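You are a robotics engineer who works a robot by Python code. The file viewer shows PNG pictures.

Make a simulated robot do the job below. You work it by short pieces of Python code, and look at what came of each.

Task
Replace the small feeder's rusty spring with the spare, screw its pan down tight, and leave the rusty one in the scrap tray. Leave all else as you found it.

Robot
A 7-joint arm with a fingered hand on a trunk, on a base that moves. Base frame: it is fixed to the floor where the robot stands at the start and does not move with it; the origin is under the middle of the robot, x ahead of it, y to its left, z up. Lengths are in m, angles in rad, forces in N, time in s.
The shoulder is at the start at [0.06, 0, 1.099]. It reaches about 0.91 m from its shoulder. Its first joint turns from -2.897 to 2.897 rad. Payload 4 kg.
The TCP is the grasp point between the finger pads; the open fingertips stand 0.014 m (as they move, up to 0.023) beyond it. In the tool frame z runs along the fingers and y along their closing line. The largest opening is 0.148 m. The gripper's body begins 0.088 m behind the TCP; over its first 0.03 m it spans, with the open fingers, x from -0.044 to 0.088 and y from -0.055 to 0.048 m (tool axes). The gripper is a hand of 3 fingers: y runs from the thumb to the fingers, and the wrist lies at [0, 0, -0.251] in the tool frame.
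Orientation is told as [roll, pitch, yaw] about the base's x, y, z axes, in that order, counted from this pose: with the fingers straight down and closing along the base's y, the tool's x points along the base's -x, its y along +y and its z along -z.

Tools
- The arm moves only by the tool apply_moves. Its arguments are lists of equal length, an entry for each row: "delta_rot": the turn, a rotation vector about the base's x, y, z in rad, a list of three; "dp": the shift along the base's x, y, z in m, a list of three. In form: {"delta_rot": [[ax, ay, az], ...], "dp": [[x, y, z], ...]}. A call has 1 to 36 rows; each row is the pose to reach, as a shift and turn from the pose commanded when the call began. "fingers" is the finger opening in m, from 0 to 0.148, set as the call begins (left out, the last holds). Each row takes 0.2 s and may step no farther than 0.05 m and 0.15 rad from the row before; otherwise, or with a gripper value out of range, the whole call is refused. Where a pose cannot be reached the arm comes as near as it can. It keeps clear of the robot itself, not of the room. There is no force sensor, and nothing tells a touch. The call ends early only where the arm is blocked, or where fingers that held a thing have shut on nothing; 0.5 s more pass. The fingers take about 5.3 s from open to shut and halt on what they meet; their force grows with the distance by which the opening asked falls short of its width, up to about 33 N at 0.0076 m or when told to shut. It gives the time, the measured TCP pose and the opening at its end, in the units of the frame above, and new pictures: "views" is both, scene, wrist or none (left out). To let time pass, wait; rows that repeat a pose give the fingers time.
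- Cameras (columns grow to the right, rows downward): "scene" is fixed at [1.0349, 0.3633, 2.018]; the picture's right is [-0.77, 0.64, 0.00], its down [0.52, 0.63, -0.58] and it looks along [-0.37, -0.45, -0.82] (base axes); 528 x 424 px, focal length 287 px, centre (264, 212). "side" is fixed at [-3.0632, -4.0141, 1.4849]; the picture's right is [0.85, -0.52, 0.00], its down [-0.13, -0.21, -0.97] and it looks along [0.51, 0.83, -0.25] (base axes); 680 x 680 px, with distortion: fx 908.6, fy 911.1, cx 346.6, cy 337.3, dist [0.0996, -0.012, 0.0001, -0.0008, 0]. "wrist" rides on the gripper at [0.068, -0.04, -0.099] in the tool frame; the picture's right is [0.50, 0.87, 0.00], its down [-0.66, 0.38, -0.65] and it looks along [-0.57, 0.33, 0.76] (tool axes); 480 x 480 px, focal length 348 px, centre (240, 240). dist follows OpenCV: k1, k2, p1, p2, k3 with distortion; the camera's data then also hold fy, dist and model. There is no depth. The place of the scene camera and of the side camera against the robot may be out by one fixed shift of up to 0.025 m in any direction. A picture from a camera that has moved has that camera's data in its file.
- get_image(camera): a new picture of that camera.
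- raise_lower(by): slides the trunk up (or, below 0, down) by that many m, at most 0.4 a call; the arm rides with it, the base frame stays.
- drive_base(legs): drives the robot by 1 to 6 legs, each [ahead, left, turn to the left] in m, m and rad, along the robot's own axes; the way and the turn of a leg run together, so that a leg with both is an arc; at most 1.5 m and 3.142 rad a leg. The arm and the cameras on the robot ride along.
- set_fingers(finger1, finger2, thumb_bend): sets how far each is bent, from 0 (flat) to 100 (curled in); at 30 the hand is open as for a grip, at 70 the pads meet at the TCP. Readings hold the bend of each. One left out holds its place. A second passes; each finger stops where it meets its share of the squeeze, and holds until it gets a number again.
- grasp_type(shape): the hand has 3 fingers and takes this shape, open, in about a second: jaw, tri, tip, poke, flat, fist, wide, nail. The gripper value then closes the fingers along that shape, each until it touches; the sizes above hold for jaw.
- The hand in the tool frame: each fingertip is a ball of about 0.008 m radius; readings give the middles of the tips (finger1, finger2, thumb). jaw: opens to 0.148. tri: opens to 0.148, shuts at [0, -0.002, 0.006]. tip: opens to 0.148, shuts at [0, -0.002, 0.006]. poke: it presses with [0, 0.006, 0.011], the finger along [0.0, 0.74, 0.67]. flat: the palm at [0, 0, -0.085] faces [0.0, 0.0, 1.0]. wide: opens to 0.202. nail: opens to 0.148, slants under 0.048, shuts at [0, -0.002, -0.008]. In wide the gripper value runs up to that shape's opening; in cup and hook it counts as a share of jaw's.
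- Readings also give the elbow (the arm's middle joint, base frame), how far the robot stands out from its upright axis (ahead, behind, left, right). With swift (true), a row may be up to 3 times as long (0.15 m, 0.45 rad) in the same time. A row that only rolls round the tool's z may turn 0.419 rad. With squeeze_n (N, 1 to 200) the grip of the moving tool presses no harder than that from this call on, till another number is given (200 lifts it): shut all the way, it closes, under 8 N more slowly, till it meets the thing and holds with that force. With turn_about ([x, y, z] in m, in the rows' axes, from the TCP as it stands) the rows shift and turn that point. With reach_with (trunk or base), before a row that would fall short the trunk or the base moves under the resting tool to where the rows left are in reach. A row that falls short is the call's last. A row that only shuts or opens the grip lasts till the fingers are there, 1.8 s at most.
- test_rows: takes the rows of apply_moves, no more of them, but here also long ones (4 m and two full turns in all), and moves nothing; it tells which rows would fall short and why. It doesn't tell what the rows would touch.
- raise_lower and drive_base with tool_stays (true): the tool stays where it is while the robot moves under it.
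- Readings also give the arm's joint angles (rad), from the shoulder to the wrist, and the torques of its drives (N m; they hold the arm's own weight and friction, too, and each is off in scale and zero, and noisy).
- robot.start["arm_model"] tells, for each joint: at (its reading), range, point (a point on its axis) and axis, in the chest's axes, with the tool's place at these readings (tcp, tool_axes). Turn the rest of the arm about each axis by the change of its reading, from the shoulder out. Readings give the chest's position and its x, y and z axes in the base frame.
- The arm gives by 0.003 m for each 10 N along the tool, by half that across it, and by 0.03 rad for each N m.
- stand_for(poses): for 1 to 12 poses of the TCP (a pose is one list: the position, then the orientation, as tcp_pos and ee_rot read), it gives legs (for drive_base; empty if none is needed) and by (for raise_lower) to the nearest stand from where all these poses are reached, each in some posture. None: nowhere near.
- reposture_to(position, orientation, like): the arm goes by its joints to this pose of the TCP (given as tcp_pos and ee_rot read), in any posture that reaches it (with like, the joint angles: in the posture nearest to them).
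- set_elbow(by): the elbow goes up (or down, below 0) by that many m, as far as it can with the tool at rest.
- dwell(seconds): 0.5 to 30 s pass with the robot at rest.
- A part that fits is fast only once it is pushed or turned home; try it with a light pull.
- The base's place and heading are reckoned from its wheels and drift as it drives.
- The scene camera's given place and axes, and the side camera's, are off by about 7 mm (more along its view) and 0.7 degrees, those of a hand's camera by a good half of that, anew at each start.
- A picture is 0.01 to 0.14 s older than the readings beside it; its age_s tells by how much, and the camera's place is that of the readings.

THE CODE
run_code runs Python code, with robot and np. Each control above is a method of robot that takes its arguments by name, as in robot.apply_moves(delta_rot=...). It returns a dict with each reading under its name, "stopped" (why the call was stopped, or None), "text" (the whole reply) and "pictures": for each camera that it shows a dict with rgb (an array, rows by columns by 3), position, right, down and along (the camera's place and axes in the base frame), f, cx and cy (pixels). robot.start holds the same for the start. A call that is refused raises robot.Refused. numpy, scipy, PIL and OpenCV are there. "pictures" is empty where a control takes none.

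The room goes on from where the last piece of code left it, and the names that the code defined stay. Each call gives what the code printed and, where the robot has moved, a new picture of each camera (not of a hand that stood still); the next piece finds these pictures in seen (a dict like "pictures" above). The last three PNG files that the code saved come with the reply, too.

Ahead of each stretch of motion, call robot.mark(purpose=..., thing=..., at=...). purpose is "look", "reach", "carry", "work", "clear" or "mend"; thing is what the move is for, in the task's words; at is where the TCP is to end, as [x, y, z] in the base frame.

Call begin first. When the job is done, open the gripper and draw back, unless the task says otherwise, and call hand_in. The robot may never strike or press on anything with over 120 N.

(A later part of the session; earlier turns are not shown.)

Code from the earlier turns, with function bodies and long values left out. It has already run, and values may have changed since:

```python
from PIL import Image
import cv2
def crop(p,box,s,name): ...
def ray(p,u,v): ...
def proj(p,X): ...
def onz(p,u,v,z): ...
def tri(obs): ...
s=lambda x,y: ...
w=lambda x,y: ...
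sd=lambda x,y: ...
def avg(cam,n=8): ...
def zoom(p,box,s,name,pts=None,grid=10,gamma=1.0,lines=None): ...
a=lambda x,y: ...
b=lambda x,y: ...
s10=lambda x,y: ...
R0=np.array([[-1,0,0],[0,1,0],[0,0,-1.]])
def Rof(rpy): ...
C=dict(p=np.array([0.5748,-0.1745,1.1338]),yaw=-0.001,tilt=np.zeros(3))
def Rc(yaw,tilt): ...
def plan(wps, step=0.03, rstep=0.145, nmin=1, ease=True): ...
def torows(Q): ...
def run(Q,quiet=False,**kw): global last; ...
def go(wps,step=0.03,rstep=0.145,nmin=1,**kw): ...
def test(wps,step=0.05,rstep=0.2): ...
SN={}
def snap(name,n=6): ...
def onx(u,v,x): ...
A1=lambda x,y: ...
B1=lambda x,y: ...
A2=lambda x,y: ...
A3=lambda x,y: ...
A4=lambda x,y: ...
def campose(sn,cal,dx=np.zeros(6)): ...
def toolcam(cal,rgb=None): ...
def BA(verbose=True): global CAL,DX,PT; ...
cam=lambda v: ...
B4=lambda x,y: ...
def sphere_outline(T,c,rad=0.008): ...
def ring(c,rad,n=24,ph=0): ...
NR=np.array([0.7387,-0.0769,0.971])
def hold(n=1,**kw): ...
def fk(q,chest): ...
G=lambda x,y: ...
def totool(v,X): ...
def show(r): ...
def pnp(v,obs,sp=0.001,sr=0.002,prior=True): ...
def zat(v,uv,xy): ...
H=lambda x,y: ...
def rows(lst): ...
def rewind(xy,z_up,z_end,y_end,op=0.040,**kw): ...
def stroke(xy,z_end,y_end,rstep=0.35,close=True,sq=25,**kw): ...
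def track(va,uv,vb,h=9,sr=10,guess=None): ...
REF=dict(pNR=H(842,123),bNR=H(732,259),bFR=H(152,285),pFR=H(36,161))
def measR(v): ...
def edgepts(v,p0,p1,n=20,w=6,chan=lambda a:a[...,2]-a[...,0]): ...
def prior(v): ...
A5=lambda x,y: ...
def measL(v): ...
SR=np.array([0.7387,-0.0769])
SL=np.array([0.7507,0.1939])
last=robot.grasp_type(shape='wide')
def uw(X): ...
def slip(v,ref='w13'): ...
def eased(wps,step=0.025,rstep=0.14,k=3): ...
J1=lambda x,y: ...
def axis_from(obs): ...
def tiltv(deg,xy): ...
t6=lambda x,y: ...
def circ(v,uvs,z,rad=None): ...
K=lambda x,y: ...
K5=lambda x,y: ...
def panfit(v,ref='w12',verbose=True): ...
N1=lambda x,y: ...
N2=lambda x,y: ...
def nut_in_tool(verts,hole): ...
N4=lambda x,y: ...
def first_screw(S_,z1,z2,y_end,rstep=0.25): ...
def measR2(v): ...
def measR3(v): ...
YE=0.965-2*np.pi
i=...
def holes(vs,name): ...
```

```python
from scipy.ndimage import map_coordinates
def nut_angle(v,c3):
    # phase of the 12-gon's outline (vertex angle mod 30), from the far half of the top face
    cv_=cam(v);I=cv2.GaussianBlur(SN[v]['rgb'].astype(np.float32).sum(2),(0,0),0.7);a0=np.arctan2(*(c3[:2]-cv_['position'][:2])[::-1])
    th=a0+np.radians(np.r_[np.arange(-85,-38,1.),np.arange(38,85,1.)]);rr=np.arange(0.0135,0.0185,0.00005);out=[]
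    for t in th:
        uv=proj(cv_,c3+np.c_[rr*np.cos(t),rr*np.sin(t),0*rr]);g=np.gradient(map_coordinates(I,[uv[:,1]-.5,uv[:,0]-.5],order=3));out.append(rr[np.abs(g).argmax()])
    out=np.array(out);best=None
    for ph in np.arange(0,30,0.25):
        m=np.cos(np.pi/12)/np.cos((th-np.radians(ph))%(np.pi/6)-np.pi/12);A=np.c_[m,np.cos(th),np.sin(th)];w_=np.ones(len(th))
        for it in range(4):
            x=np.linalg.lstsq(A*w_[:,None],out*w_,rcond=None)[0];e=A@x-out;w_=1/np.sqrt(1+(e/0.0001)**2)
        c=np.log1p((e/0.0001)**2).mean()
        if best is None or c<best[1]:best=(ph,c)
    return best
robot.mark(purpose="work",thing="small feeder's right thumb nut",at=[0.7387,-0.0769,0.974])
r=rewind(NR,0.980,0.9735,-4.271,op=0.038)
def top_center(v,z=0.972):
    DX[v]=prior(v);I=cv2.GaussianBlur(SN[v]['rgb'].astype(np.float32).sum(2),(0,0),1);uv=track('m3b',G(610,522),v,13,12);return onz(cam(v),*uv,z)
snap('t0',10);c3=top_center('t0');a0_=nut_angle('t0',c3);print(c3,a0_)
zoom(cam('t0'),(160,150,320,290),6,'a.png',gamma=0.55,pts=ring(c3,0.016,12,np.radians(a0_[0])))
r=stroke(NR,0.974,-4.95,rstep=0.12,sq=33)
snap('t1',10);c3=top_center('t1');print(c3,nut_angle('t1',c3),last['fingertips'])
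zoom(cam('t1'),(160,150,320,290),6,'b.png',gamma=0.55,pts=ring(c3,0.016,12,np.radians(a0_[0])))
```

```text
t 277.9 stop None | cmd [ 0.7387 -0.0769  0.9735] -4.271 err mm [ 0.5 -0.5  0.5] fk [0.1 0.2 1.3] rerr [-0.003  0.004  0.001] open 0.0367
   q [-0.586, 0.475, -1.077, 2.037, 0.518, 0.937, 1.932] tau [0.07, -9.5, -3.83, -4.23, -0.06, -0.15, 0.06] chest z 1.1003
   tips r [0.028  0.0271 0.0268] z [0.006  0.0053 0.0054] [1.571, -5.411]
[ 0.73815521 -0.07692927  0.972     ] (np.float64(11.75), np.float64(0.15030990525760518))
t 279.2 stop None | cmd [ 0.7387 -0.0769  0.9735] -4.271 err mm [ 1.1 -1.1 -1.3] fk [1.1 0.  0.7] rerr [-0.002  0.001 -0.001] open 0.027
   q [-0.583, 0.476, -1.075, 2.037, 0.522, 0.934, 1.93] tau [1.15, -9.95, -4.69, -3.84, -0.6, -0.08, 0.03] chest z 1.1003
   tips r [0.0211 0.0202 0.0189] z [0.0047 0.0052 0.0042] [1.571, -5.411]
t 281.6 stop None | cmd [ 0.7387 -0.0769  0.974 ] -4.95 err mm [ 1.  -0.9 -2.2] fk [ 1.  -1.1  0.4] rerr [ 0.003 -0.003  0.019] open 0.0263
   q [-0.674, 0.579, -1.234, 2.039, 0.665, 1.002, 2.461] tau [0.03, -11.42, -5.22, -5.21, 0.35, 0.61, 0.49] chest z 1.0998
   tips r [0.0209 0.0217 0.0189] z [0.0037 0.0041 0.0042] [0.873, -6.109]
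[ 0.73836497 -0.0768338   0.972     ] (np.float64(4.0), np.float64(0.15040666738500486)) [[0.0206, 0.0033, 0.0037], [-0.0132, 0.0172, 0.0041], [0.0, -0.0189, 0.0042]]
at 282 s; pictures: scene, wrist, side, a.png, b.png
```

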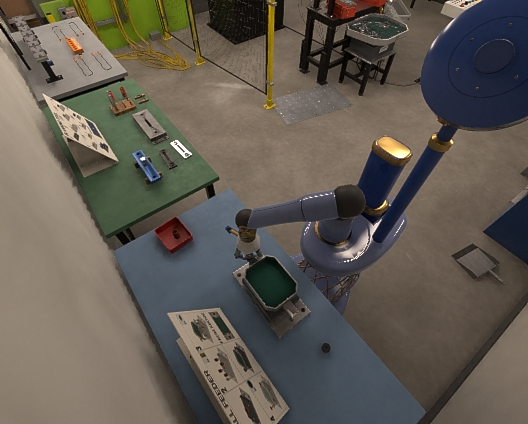

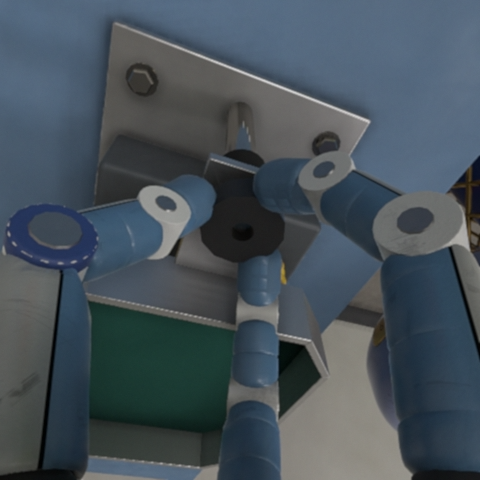

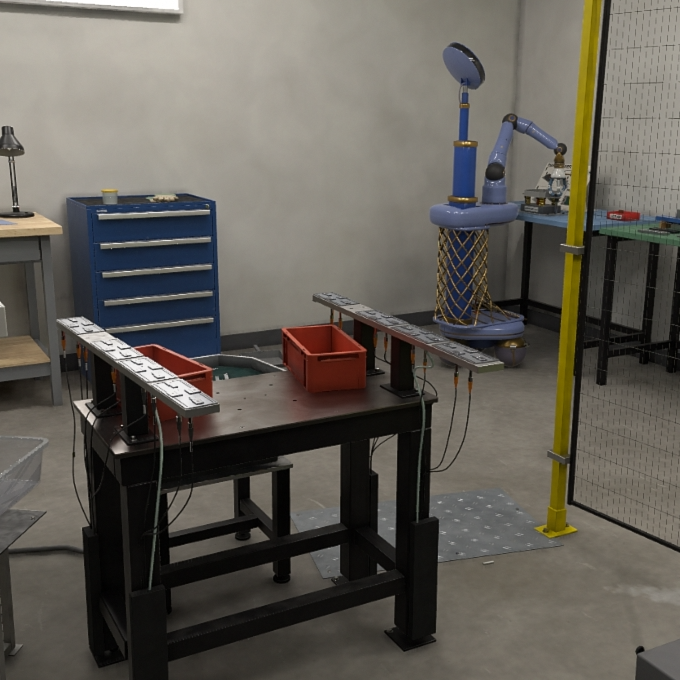

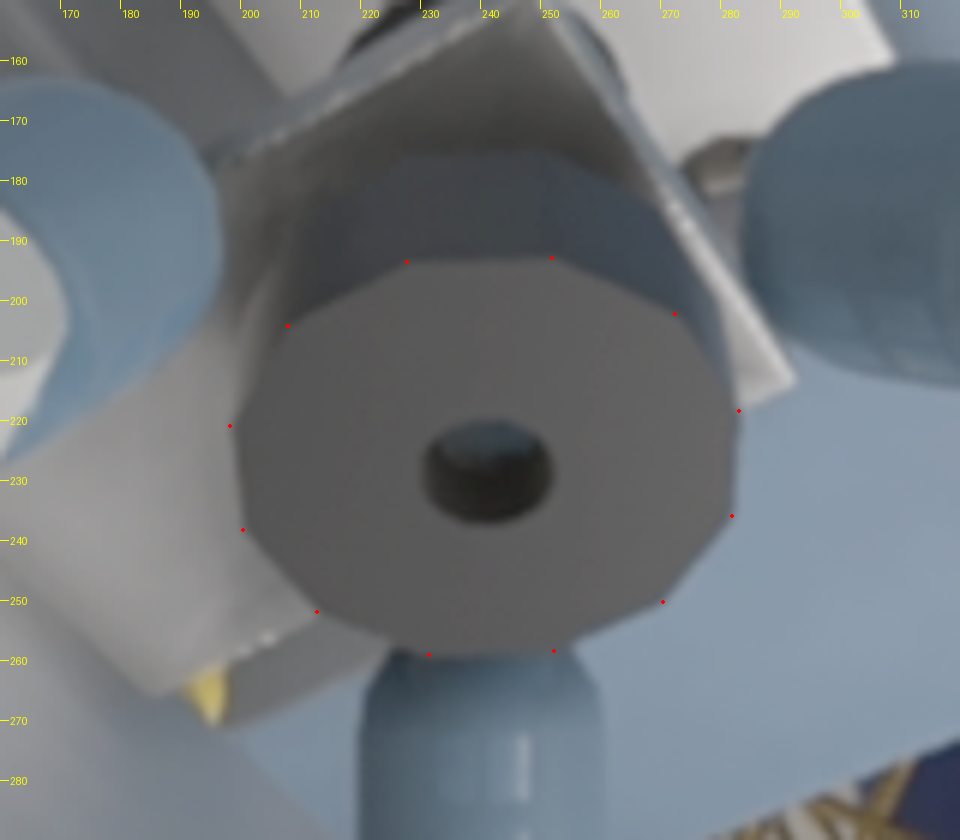

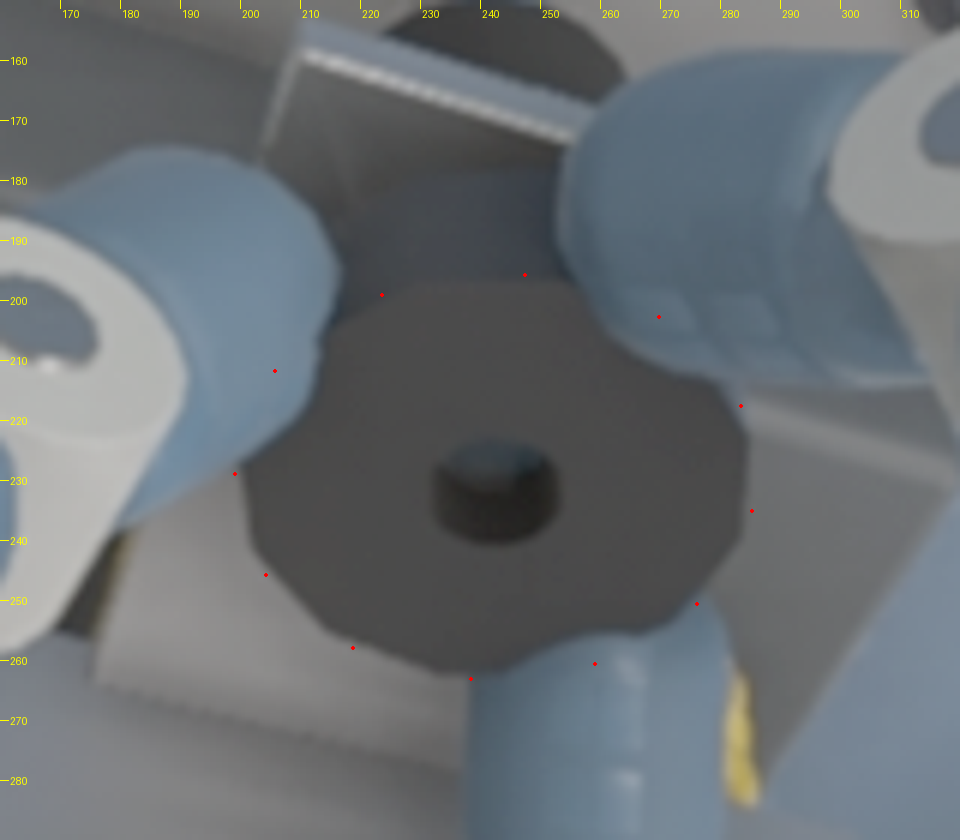

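```python
r=stroke(NR,0.974,-4.95-0.26,rstep=0.09,close=False)
snap('t2',10);c3=top_center('t2');a1_=nut_angle('t2',c3);print(c3,a1_,last['fingertips'])
zoom(cam('t2'),(160,150,320,290),6,'b.png',gamma=0.55,pts=ring(c3,0.016,12,np.radians(4.0)))
```

```text
t 282.7 stop None | cmd [ 0.7387 -0.0769  0.974 ] -5.21 err mm [ 1.6 -1.1 -0.6] fk [ 1.6 -2.  -0.7] rerr [ 0.001 -0.005  0.026] open 0.0256
   q [-0.702, 0.623, -1.288, 2.04, 0.717, 1.031, 2.669] tau [0.45, -11.02, -5.62, -4.28, 0.01, 1.22, 0.75] chest z 1.0984
   tips r [0.0197 0.021  0.0178] z [0.0044 0.0043 0.0048] [0.698, -6.283]
[ 0.73851527 -0.0770309   0.972     ] (np.float64(0.25), np.float64(1.0635148774608225)) [[0.0196, 0.0015, 0.0044], [-0.0091, 0.0189, 0.0043], [-0.0006, -0.0178, 0.0048]]
at 283 s; pictures: scene, wrist, side, b.png
```

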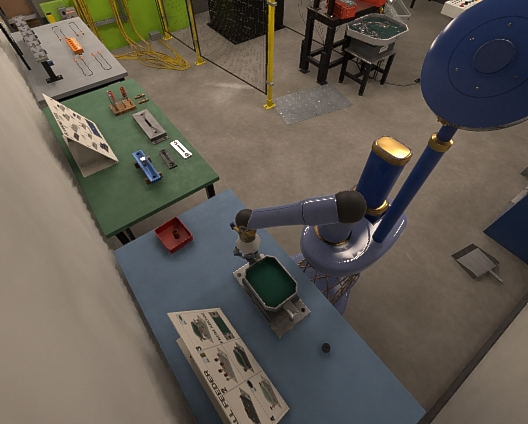

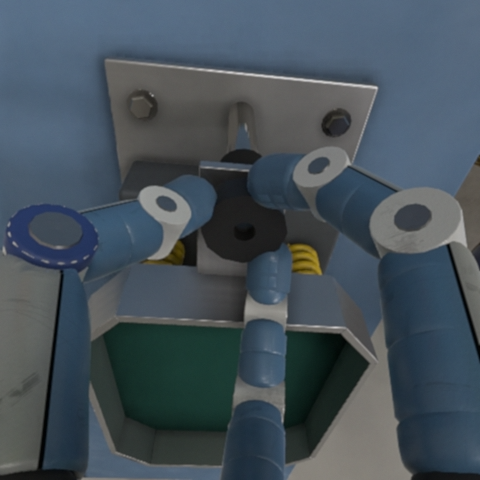

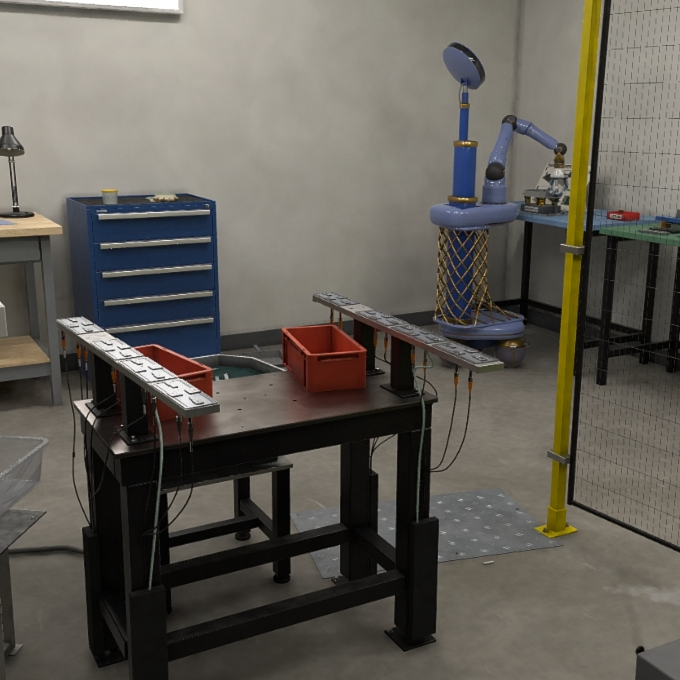

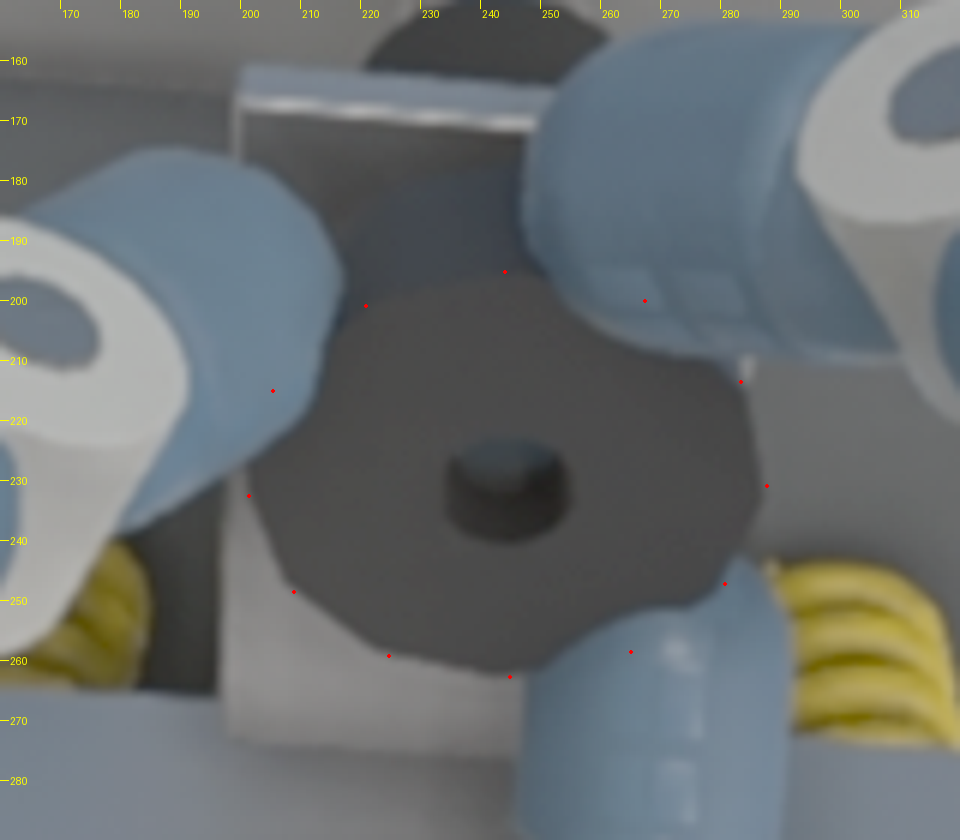

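```python
robot.mark(purpose="clear",thing="small feeder's right thumb nut",at=[0.7387,-0.0769,1.005])
r=run(rows([(np.r_[SR,z],C['yaw']) for z in [0.9745,0.976,0.981,0.992,1.005]]),fingers=0.038)
snap('t3',10);DX['t3']=prior('t3');zoom(cam('t3'),(170,100,310,240),7,'a.png',gamma=0.55,pts=ring(np.r_[SR,0.9717],0.016,12,np.radians(3)))
XN=onz(cam('p3'),*N2(432,545),0.867);print(XN)
robot.mark(purpose="reach",thing="small feeder's left thumb nut",at=[XN[0],XN[1],0.869])
YN=np.radians(-65)
r=go([([0.735,-0.03,1.025],-4.8),([0.725,0.25,1.025],-2.6),([XN[0],XN[1]-0.005,0.98],-1.7),([XN[0],XN[1],0.90],YN)],step=0.03,fingers=0.043)
snap('k1');DX['k1']=prior('k1');zoom(cam('k1'),(150,100,330,270),5,'b.png',gamma=0.6,pts=ring(XN,0.016,12,YN+np.pi/12)+[XN])
```

```text
t 285.7 stop None | cmd [ 0.7387 -0.0769  1.005 ] -5.21 err mm [ 0.7 -1.1 -1.5] fk [ 1.9  0.2 -0.5] rerr [ 0.001 -0.002  0.005] open 0.0376
   q [-0.754, 0.593, -1.361, 1.995, 0.66, 1.107, 2.735] tau [-0.13, -9.61, -4.97, -4.45, -0.09, -0.14, 0.02] chest z 1.099
   tips r [0.0264 0.0275 0.0269] z [0.0059 0.0066 0.0061] [0.698, -6.283]
[0.72191862 0.34851546 0.867     ]
t 291.9 stop None | cmd [0.7219 0.3485 0.9   ] -1.134 err mm [-0.  -1.1 -1.7] fk [-0.3 -1.1 -0.3] rerr [-0.005  0.001 -0.002] open 0.0411
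   q [-0.995, 0.625, -0.363, 1.775, 0.29, 0.799, 0.056] tau [-0.01, -15.42, -1.97, -4.31, 0.02, -0.11, 0.1] chest z 1.0987
   tips r [0.0289 0.0288 0.0298] z [0.0062 0.0064 0.0056] [3.491, -4.014]
at 292 s; pictures: scene, wrist, side, a.png, b.png
```

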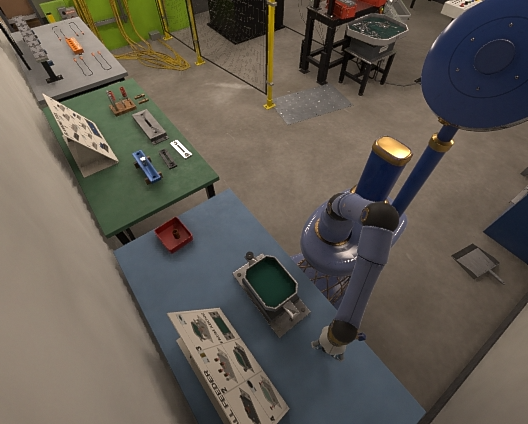

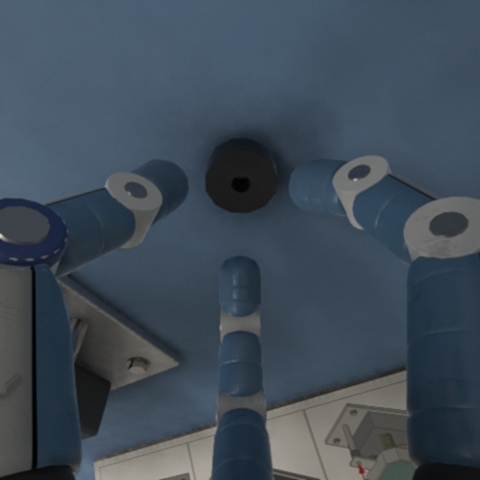

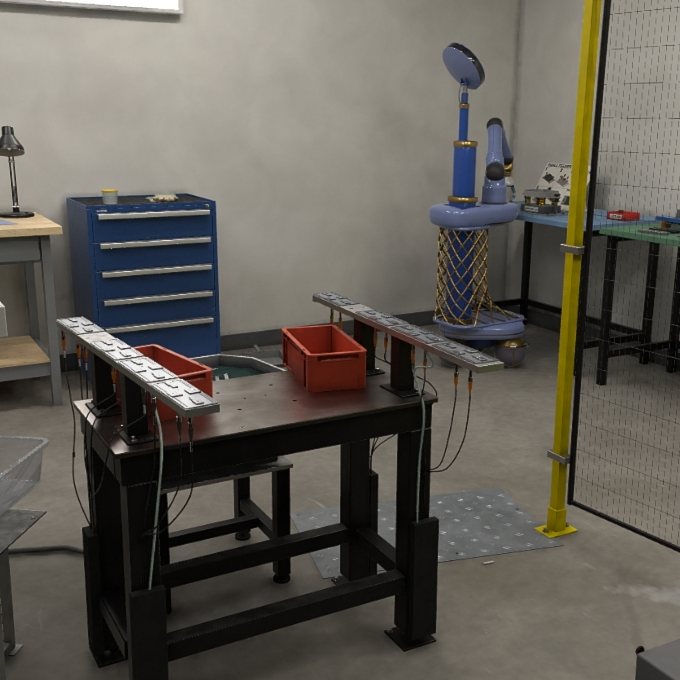

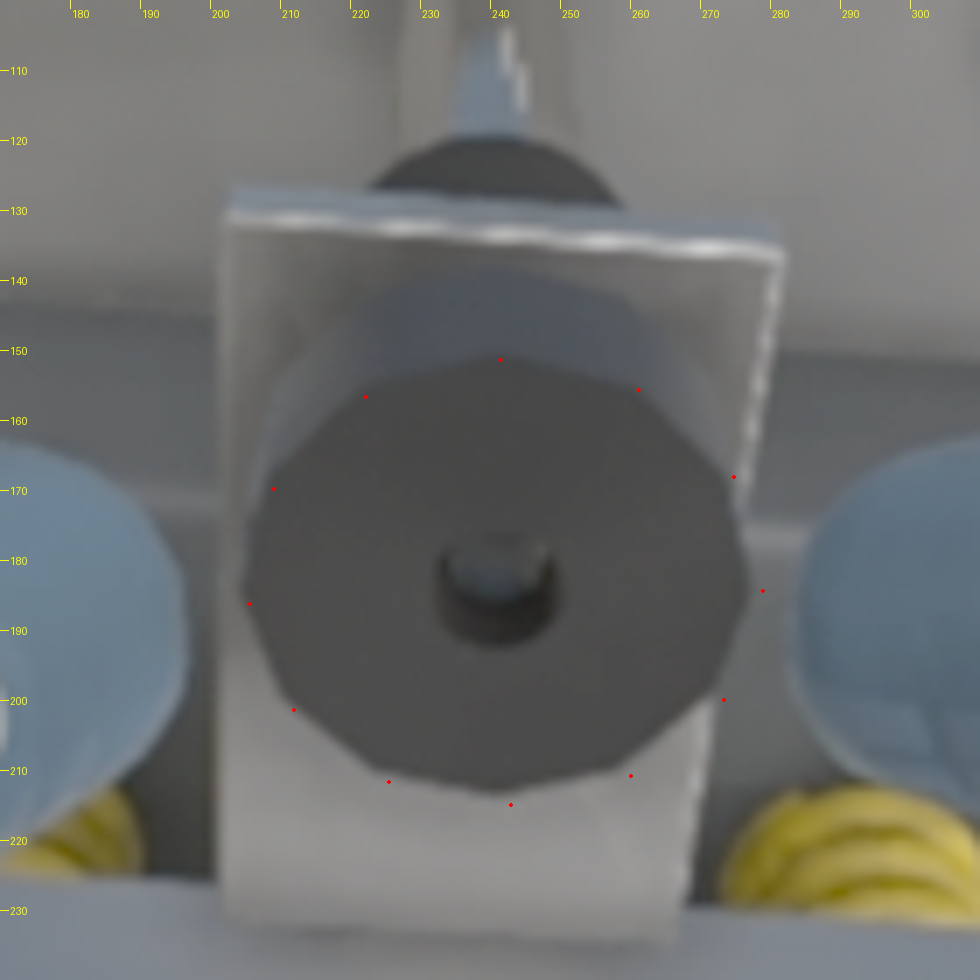

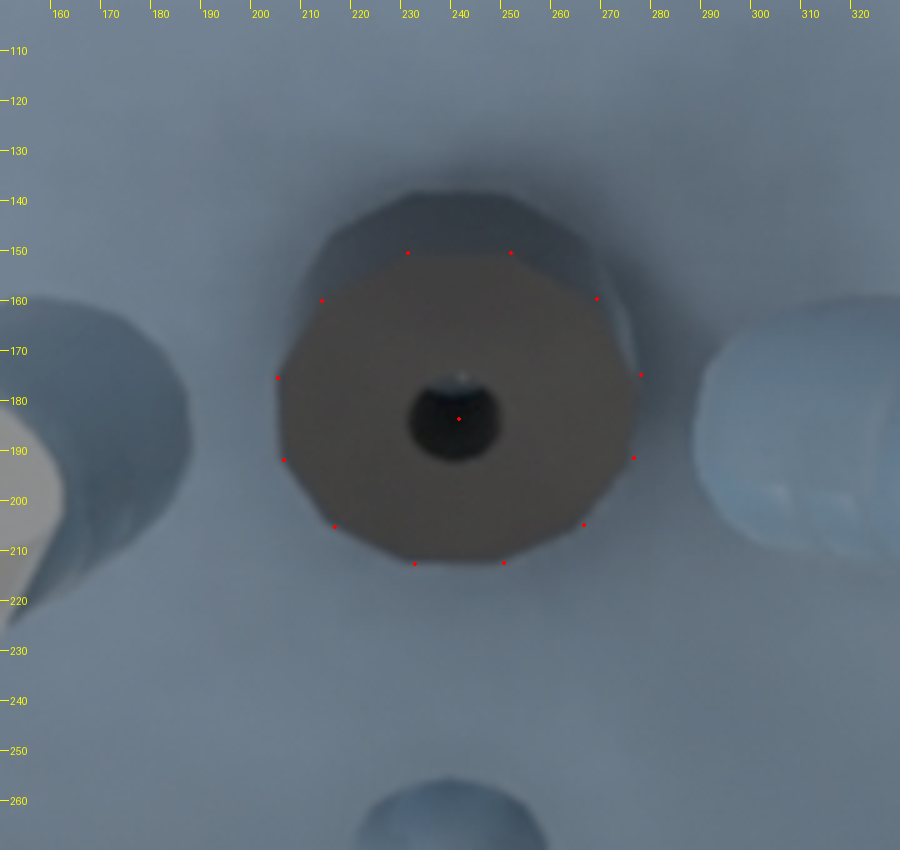

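```python
PLx=np.array([0.7219,0.349,0.870])
r=go([(PLx+[0,0,0.015],),(PLx,)],step=0.009)
r=hold(1,fingers=0.0,squeeze_n=25)
robot.mark(purpose="carry",thing="small feeder's left thumb nut",at=[0.7507,0.1939,0.978])
if 0.023<r['opening']<0.033:
    r=go([(PLx+[0,0,0.025],),([0.725,0.335,0.97],-0.2),([0.74,0.25,1.018],1.0),([0.7507,0.1939,1.005],np.radians(115))],step=0.028)
    snap('k2');DX['k2']=prior('k2');zoom(cam('k2'),(150,90,330,290),5,'b.png',gamma=0.6,pts=[np.r_[SL,0.9675]]+ring(np.r_[SL,0.955],0.004,12))
```

```text
t 293.0 stop None | cmd [0.7219 0.349  0.87  ] -1.134 err mm [ 0.1 -0.5 -1.6] fk [ 0.2 -0.2  0.5] rerr [-0.004 -0.001 -0.005] open 0.0411
   q [-0.977, 0.681, -0.337, 1.782, 0.311, 0.733, 0.045] tau [0.5, -16.41, -2.01, -4.05, 0.0, -0.1, -0.03] chest z 1.0986
   tips r [0.0289 0.0288 0.0298] z [0.0062 0.0064 0.0056] [3.491, -4.014]
t 294.4 stop None | cmd [0.7219 0.349  0.87  ] -1.134 err mm [ 0.  -0.2 -1.7] fk [-0.9  0.1 -0.2] rerr [-0.004  0.     0.005] open 0.026
   q [-0.976, 0.681, -0.333, 1.784, 0.309, 0.731, 0.038] tau [0.59, -15.94, -2.34, -4.26, -0.06, -0.06, 0.01] chest z 1.0986
   tips r [0.0209 0.02   0.0203] z [0.006  0.0057 0.0042] [3.491, -4.014]
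t 299.5 stop None | cmd [0.7507 0.1939 1.005 ] 2.007 err mm [-0.4 -1.2  0.2] fk [ 0.1 -0.8  0.7] rerr [ 0.    -0.004 -0.001] open 0.0261
   q [0.105, 0.319, 0.579, 1.909, -0.211, 0.97, -3.007] tau [0.24, -11.25, 0.66, -5.57, -0.03, -0.04, 0.04] chest z 1.0986
   tips r [0.0198 0.02   0.0203] z [0.0051 0.0057 0.0042] [6.283, 0.0]
at 299 s; pictures: scene, wrist, side, b.png
```

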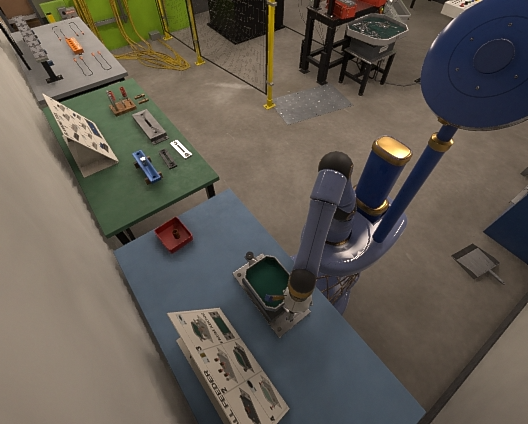

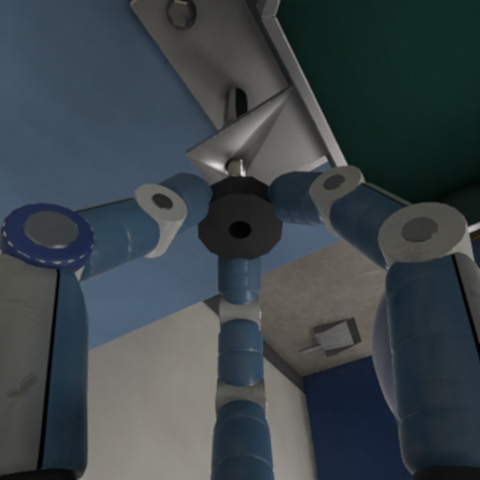

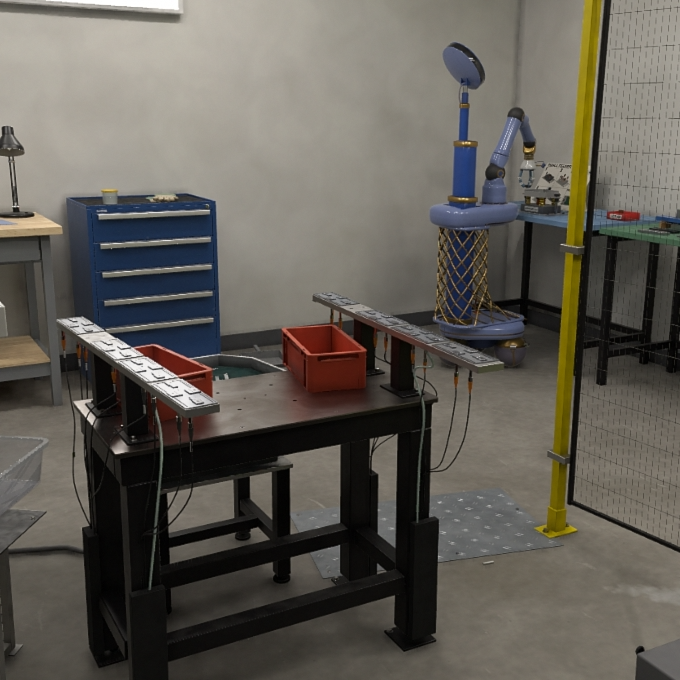

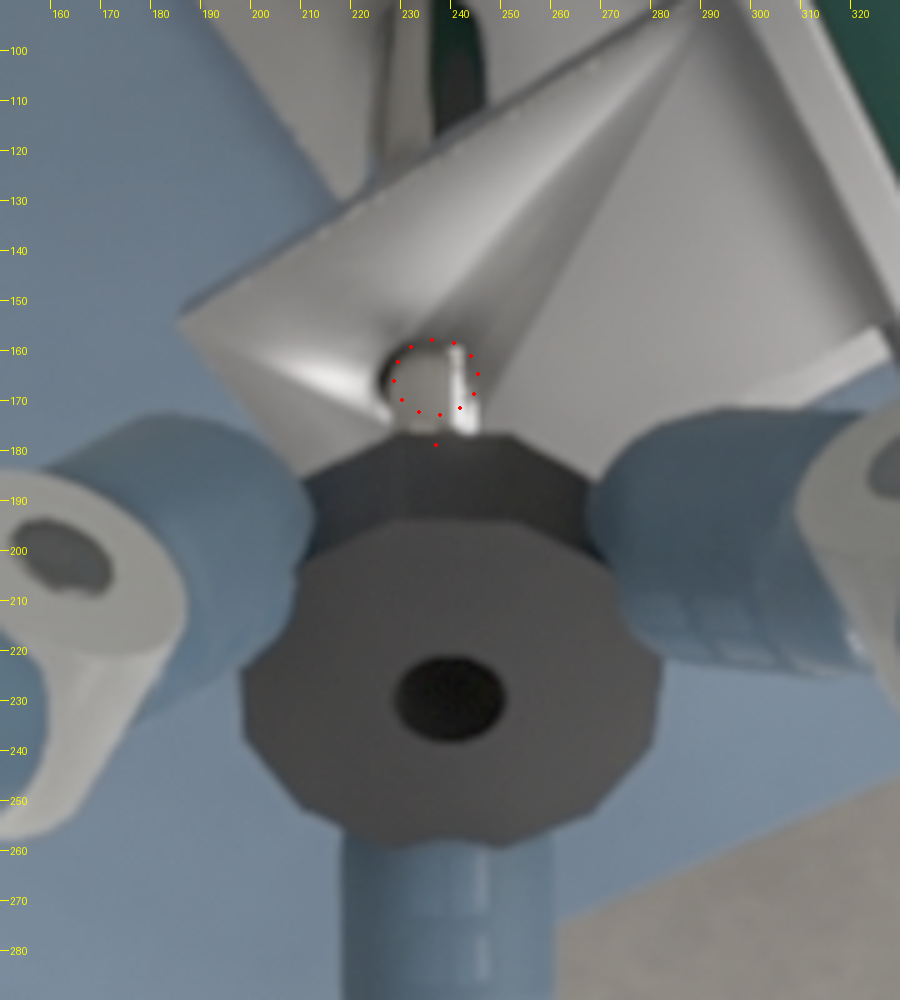

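```python
nt=nut_in_tool([N4(*q) for q in [(240,675),(245,740),(302,811),(388,847),(507,848),(592,814),(653,743),(664,660)]],N4(450,699));print(nt)
st=totool('k2',onz(cam('k2'),237.3,166.0,0.955));print(st)
dw=(Rc(C['yaw'],C['tilt']).as_matrix()@R0@(st-(nt[1]+[0.0006,-0.0003,0])))[:2];print(dw)
xy=C['p'][:2]+np.clip(dw*0.8,-0.002,0.002)
r=go([(np.r_[xy,0.996],),(np.r_[xy,0.981],)],step=0.004)
snap('k3');measL('k3')
```

```text
(array([-0.0015,  0.001 ,  0.016 ]), array([-0.0014,  0.0008,  0.0028]))
[-0.00108227 -0.00023753  0.05046126]
[0.00054913 0.00056751]
t 301.1 stop None | cmd [0.7511 0.1944 0.981 ] 2.007 err mm [1.3 0.5 0. ] fk [0.2 0.1 1. ] rerr [ 0.001 -0.003 -0.002] open 0.0262
   q [0.086, 0.36, 0.564, 1.937, -0.241, 0.908, -2.978] tau [0.21, -11.31, 0.71, -5.23, -0.13, -0.29, 0.02] chest z 1.0986
   tips r [0.0198 0.02   0.0203] z [0.0051 0.0057 0.0042] [6.283, -0.698]
k3 prior [ 0.7  0.3  0.5  1.5 -2.6 -2. ] fit [ 1.1 -1.5  1.7  9.3 -5.3  1.3] [-0.6  0.2 -0.3  0.3  0.9 -0.7 -0.2  0.2]
hole px [239.6 230. ] nut top [0.7508 0.1941 0.9797]
at 301 s; pictures: scene, wrist, side
```

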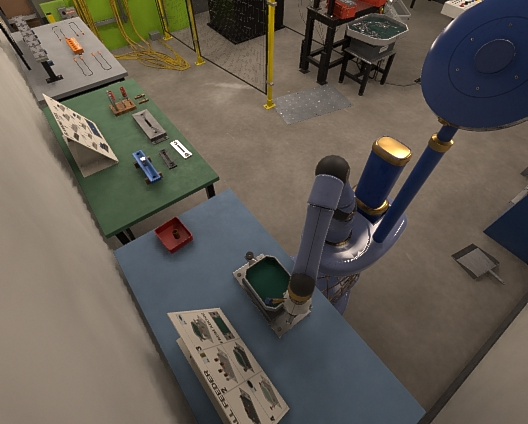

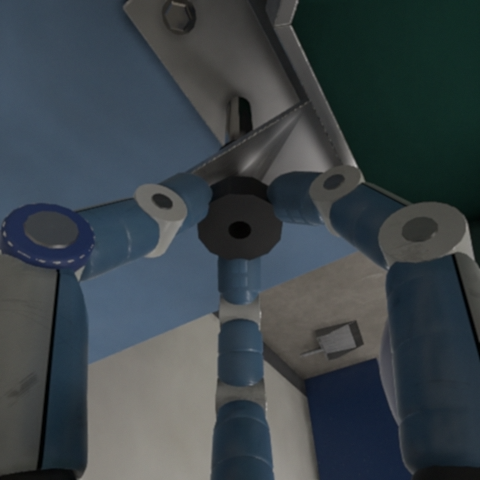

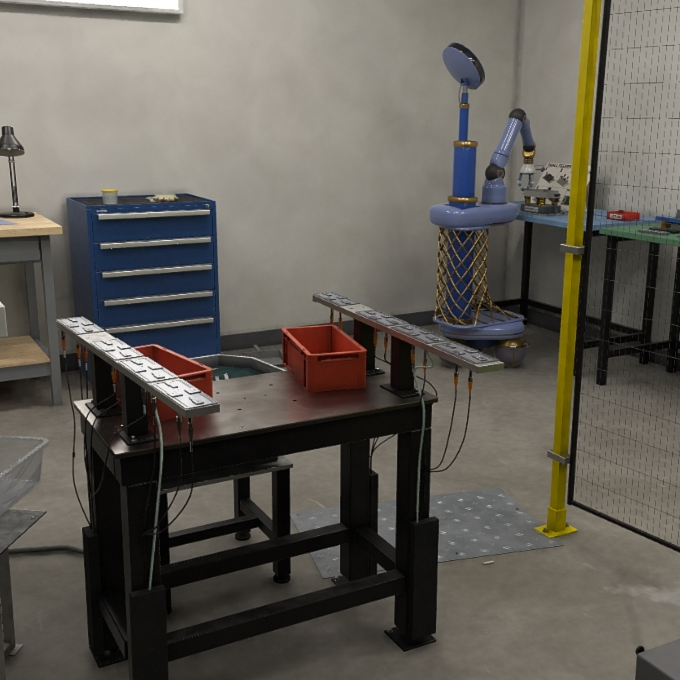

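```python
robot.mark(purpose="work",thing="small feeder's left thumb nut",at=[0.7507,0.1939,0.976])
r=first_screw(SL,0.976,0.9755,np.radians(-215))
snap('k4');DX['k4']=prior('k4')
r=go([(C['p']+[0,0,0.0055],)],nmin=2)
snap('k5');DX['k5']=prior('k5')
for v in ['k4','k5']:
    uv=track('k3',(239.6,230),v,14,12);print(v,uv,zat(v,uv,SL),C['p'][2] if 0 else SN[v]['C']['p'][2]+DX[v][2])
zoom(cam('k5'),(60,0,420,330),3,'b.png',gamma=0.6,grid=20)
```

```text
t 306.6 stop None | cmd [0.7509 0.1945 0.9755] -3.752 err mm [-0.1 -0.8  1.7] fk [ 0.2 -0.4  1.7] rerr [-0.001 -0.001  0.001] open 0.0267
   q [-0.819, 0.361, -0.513, 1.939, 0.222, 0.897, 2.375] tau [0.36, -10.44, -2.11, -4.35, -0.28, -0.35, 0.08] chest z 1.098
   tips r [0.0206 0.0197 0.0203] z [0.0054 0.0059 0.0042] [1.396, -6.283]
t 307.2 stop None | cmd [0.7509 0.1945 0.981 ] -3.752 err mm [-0.6 -0.9 -3.1] fk [ 0.3  0.1 -2.7] rerr [-0.002  0.002 -0.002] open 0.0267
   q [-0.819, 0.358, -0.515, 1.939, 0.22, 0.902, 2.377] tau [0.18, -15.49, -2.52, -7.87, -0.22, -0.19, 0.05] chest z 1.0978
   tips r [0.0206 0.02   0.0203] z [0.0054 0.006  0.0042] [1.396, -6.283]
k4 (np.float64(239.15555555555554), np.float64(231.77777777777777)) [0.7507 0.1942 0.9774] 0.9772153520790494
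k5 (np.float64(239.26666666666665), np.float64(230.33333333333334)) [0.7507 0.1944 0.9776] 0.9780903514787138
at 307 s; pictures: scene, wrist, side, b.png
```

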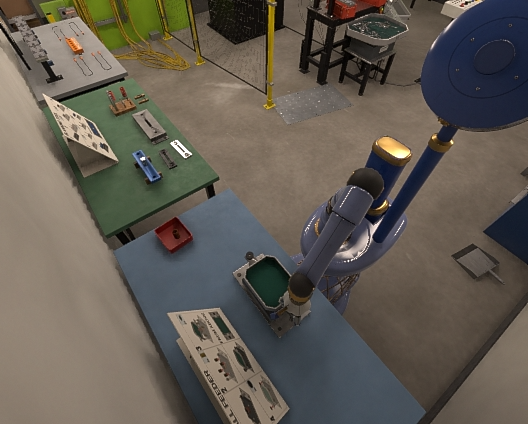

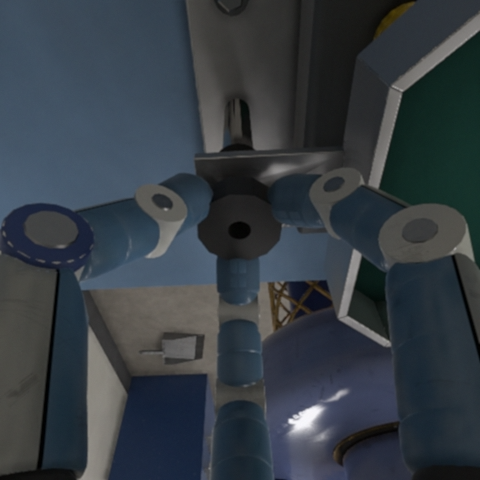

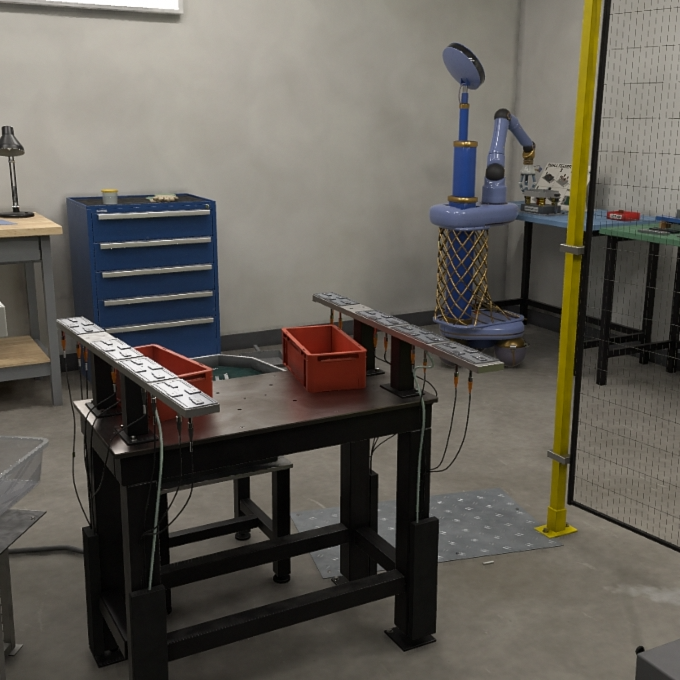

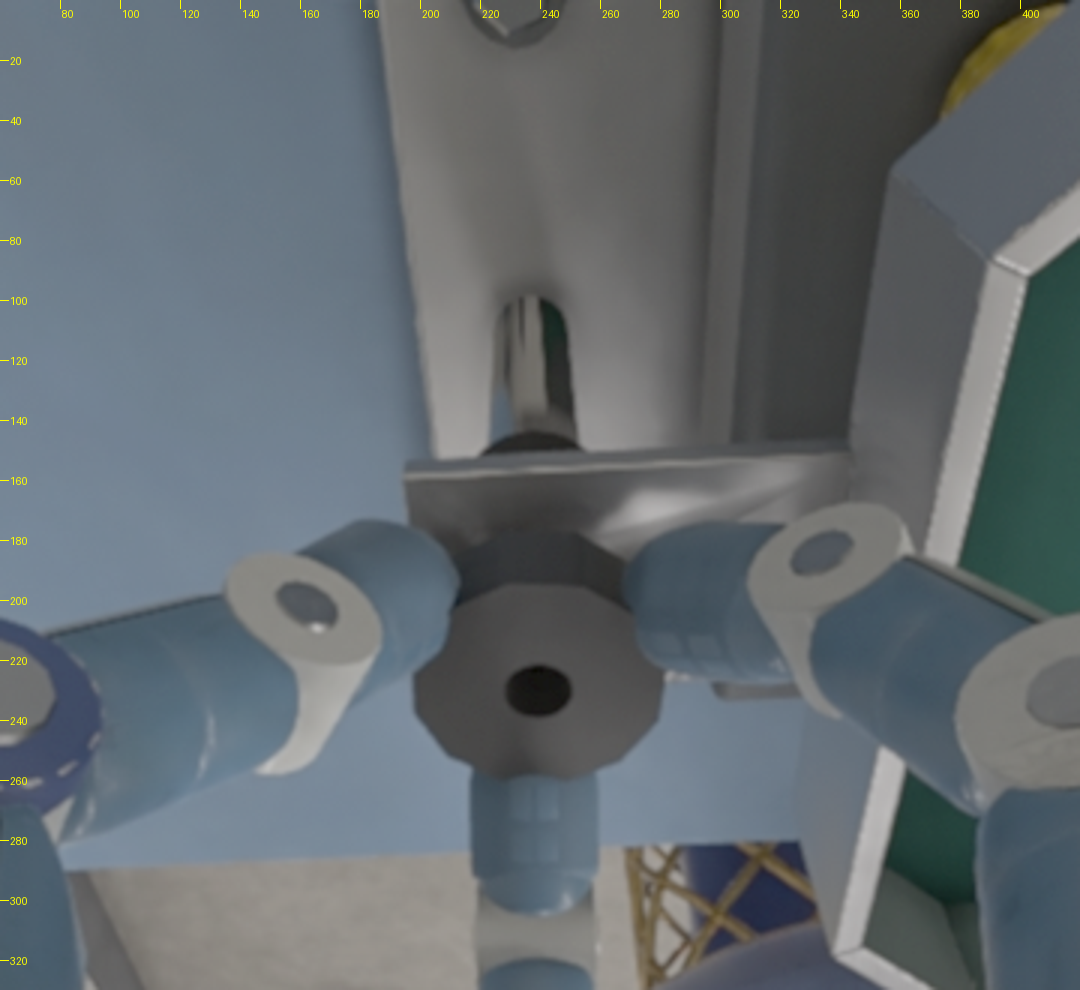

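```python
def lag(r):
    f=np.array(r['fingertips']);return (np.array([30,150])-np.degrees(np.arctan2(f[:2,1],f[:2,0]))).round(0)
RL2=dict(q1=((195,158.5),0.955),q2=((391,87),0.981),q3=((237,98),0.854),q4=((340,318),0.981),q5=((232,12),0.856))
for k_,(uv,z) in RL2.items(): PT[k_]=onz(cam('k5'),*uv,z)
def measL2(v):
    pnp(v,{k_:track('k5',uv,v,8,8) for k_,(uv,z) in RL2.items()},sr=0.003);uv=track('k5',(239.3,230.3),v,14,16);X=zat(v,uv,SL);print('hole px',np.round(uv,1),'nut top',X,'lag',lag(SN[v]['r']));return X
measL2('k5')
for i,(zg,ze) in enumerate([(0.9795,0.9785),(0.979,0.978),(0.9785,0.9775)]):
    robot.mark(purpose="work",thing="small feeder's left thumb nut",at=[0.7507,0.1939,ze])
    r=rewind(SL,0.987,zg,np.radians(85),op=0.038)
    if r['stopped'] or abs(r['tcp_pos'][2]-zg)>0.0045:break
    r=stroke(SL,ze,np.radians(-215),rstep=0.38)
    snap(f'j{i}');X=measL2(f'j{i}')
    if r['stopped'] or lag(r).min()>12:break
```

```text
k5 prior [-0.1 -0.4 -2.9 -2.1  1.5 -2. ] fit [-0.1 -0.4 -2.9 -2.1  1.5 -2. ] [ 0.  0.  0.  0.  0. -0.  0. -0. -0.  0.]
hole px [239.3 230.3] nut top [0.7507 0.1944 0.9776] lag [-2. -1.]
t 312.3 stop None | cmd [0.7507 0.1939 0.9795] 1.484 err mm [ 1.3 -0.7  0.1] fk [1.8 0.4 1.3] rerr [-0.002  0.003  0.001] open 0.0384
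   q [-0.056, 0.342, 0.391, 1.93, -0.164, 0.904, -2.527] tau [-0.14, -12.26, 0.01, -4.87, -0.12, -0.05, 0.05] chest z 1.0982
   tips r [0.0261 0.0281 0.0267] z [0.0052 0.0057 0.0058] [6.283, -1.222]
t 314.0 stop None | cmd [0.7507 0.1939 0.9795] 1.484 err mm [ 1.  -0.9 -0.4] fk [1.3 0.3 0.6] rerr [-0.002  0.003 -0.001] open 0.0271
   q [-0.058, 0.342, 0.389, 1.932, -0.164, 0.902, -2.524] tau [0.08, -12.58, 0.77, -5.59, 0.0, -0.2, 0.0] chest z 1.0982
   tips r [0.0195 0.0216 0.0188] z [0.0054 0.0051 0.0048] [6.283, -1.222]
t 317.3 stop None | cmd [0.7507 0.1939 0.9785] -3.752 err mm [ 0.9 -0.2 -0.1] fk [1.1 1.5 0.8] rerr [-0.    -0.005 -0.001] open 0.0273
   q [-0.852, 0.361, -0.553, 1.941, 0.237, 0.899, 2.363] tau [0.55, -12.68, -2.78, -4.52, -0.44, 0.31, 0.1] chest z 1.0981
   tips r [0.0195 0.0208 0.0205] z [0.0054 0.0049 0.0053] [1.396, -6.283]
j0 prior [ 1.   0.6  0.4 -0.2 -5.  -1.5] fit [ 0.6  0.1  0.5 -0.7 -2.9  2.6] [-0.1  0.3 -0.1 -0.2  0.1 -0.   0.1 -0.1  0.1  0.1]
hole px [239.1 228.2] nut top [0.7507 0.1944 0.9765] lag [-2. -5.]
t 322.4 stop None | cmd [0.7507 0.1939 0.979 ] 1.484 err mm [-1.2 -0.4  0.2] fk [-0.2  0.9  1.3] rerr [-0.003  0.006  0.   ] open 0.0378
   q [-0.086, 0.337, 0.358, 1.936, -0.148, 0.901, -2.536] tau [0.06, -12.15, -0.09, -4.97, -0.12, -0.01, 0.07] chest z 1.0988
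   tips r [0.0267 0.0267 0.0267] z [0.0066 0.0061 0.0067] [6.283, -1.222]
t 323.5 stop None | cmd [0.7507 0.1939 0.979 ] 1.484 err mm [ 0.4 -0.3 -0.1] fk [0.9 0.4 0.3] rerr [-0.001  0.005 -0.006] open 0.0277
   q [-0.086, 0.339, 0.356, 1.936, -0.148, 0.897, -2.532] tau [0.1, -12.38, 0.34, -5.9, -0.04, -0.07, 0.02] chest z 1.0987
   tips r [0.0196 0.0207 0.0203] z [0.0052 0.005  0.0046] [6.283, -1.222]
t 326.8 stop None | cmd [0.7507 0.1939 0.978 ] -3.752 err mm [ 0.  -1.4 -1. ] fk [0.9 0.6 0.4] rerr [ 0.002 -0.001 -0.001] open 0.0276
   q [-0.881, 0.372, -0.593, 1.944, 0.264, 0.901, 2.337] tau [0.48, -12.49, -2.67, -4.67, -0.31, 0.21, 0.03] chest z 1.0993
   tips r [0.0196 0.0201 0.0215] z [0.0052 0.0046 0.0052] [1.396, -6.283]
j1 prior [ 0.4 -0.4 -0.3  1.7 -0.5 -1.1] fit [ 0.  -0.4  0.4  1.5  1.  -0.7] [-0.1 -0.2 -0.   0.1 -0.   0.1  0.2  0.1  0.   0.1]
hole px [237.7 226.2] nut top [0.7507 0.1944 0.9754] lag [-1. -2.]
t 332.6 stop None | cmd [0.7507 0.1939 0.9785] 1.484 err mm [-0.4 -1.2 -0.5] fk [0.5 0.  1.2] rerr [-0.004  0.003  0.003] open 0.038
   q [-0.098, 0.339, 0.342, 1.937, -0.147, 0.894, -2.543] tau [0.68, -10.43, -1.11, -4.27, -0.54, 0.16, 0.01] chest z 1.0999
   tips r [0.0252 0.0268 0.0254] z [0.0048 0.0057 0.005 ] [6.283, -1.222]
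t 333.8 stop None | cmd [0.7507 0.1939 0.9785] 1.484 err mm [ 1.  -1.6 -1.1] fk [0.6 0.2 0.1] rerr [-0.002  0.003  0.002] open 0.0254
   q [-0.098, 0.34, 0.342, 1.939, -0.145, 0.89, -2.543] tau [0.33, -12.13, 0.32, -5.18, -0.07, 0.04, -0.01] chest z 1.0998
   tips r [0.0199 0.0218 0.0197] z [0.0059 0.0066 0.0052] [6.283, -1.222]
t 337.8 stop None | cmd [0.7507 0.1939 0.9775] -3.752 err mm [ 1.2 -0.5  0.1] fk [ 1.3 -0.9  0.2] rerr [-0.003 -0.001  0.002] open 0.0259
   q [-0.939, 0.391, -0.665, 1.937, 0.298, 0.913, 2.306] tau [-0.92, -13.36, -2.02, -5.81, 0.2, -0.01, 0.08] chest z 1.098
   tips r [0.0192 0.0214 0.0203] z [0.0047 0.0056 0.0049] [1.396, -6.283]
j2 prior [ 1.2 -0.7  0.2 -2.8 -0.9  1.6] fit [ 1.  -0.2 -0.1 -2.6  1.7  0.7] [ 0.   0.   0.  -0.1 -0.1  0.3 -0.2 -0.   0.1 -0. ]
hole px [238.5 228.1] nut top [0.7507 0.1943 0.9744] lag [-4. -2.]
at 338 s; pictures: scene, wrist, side
```

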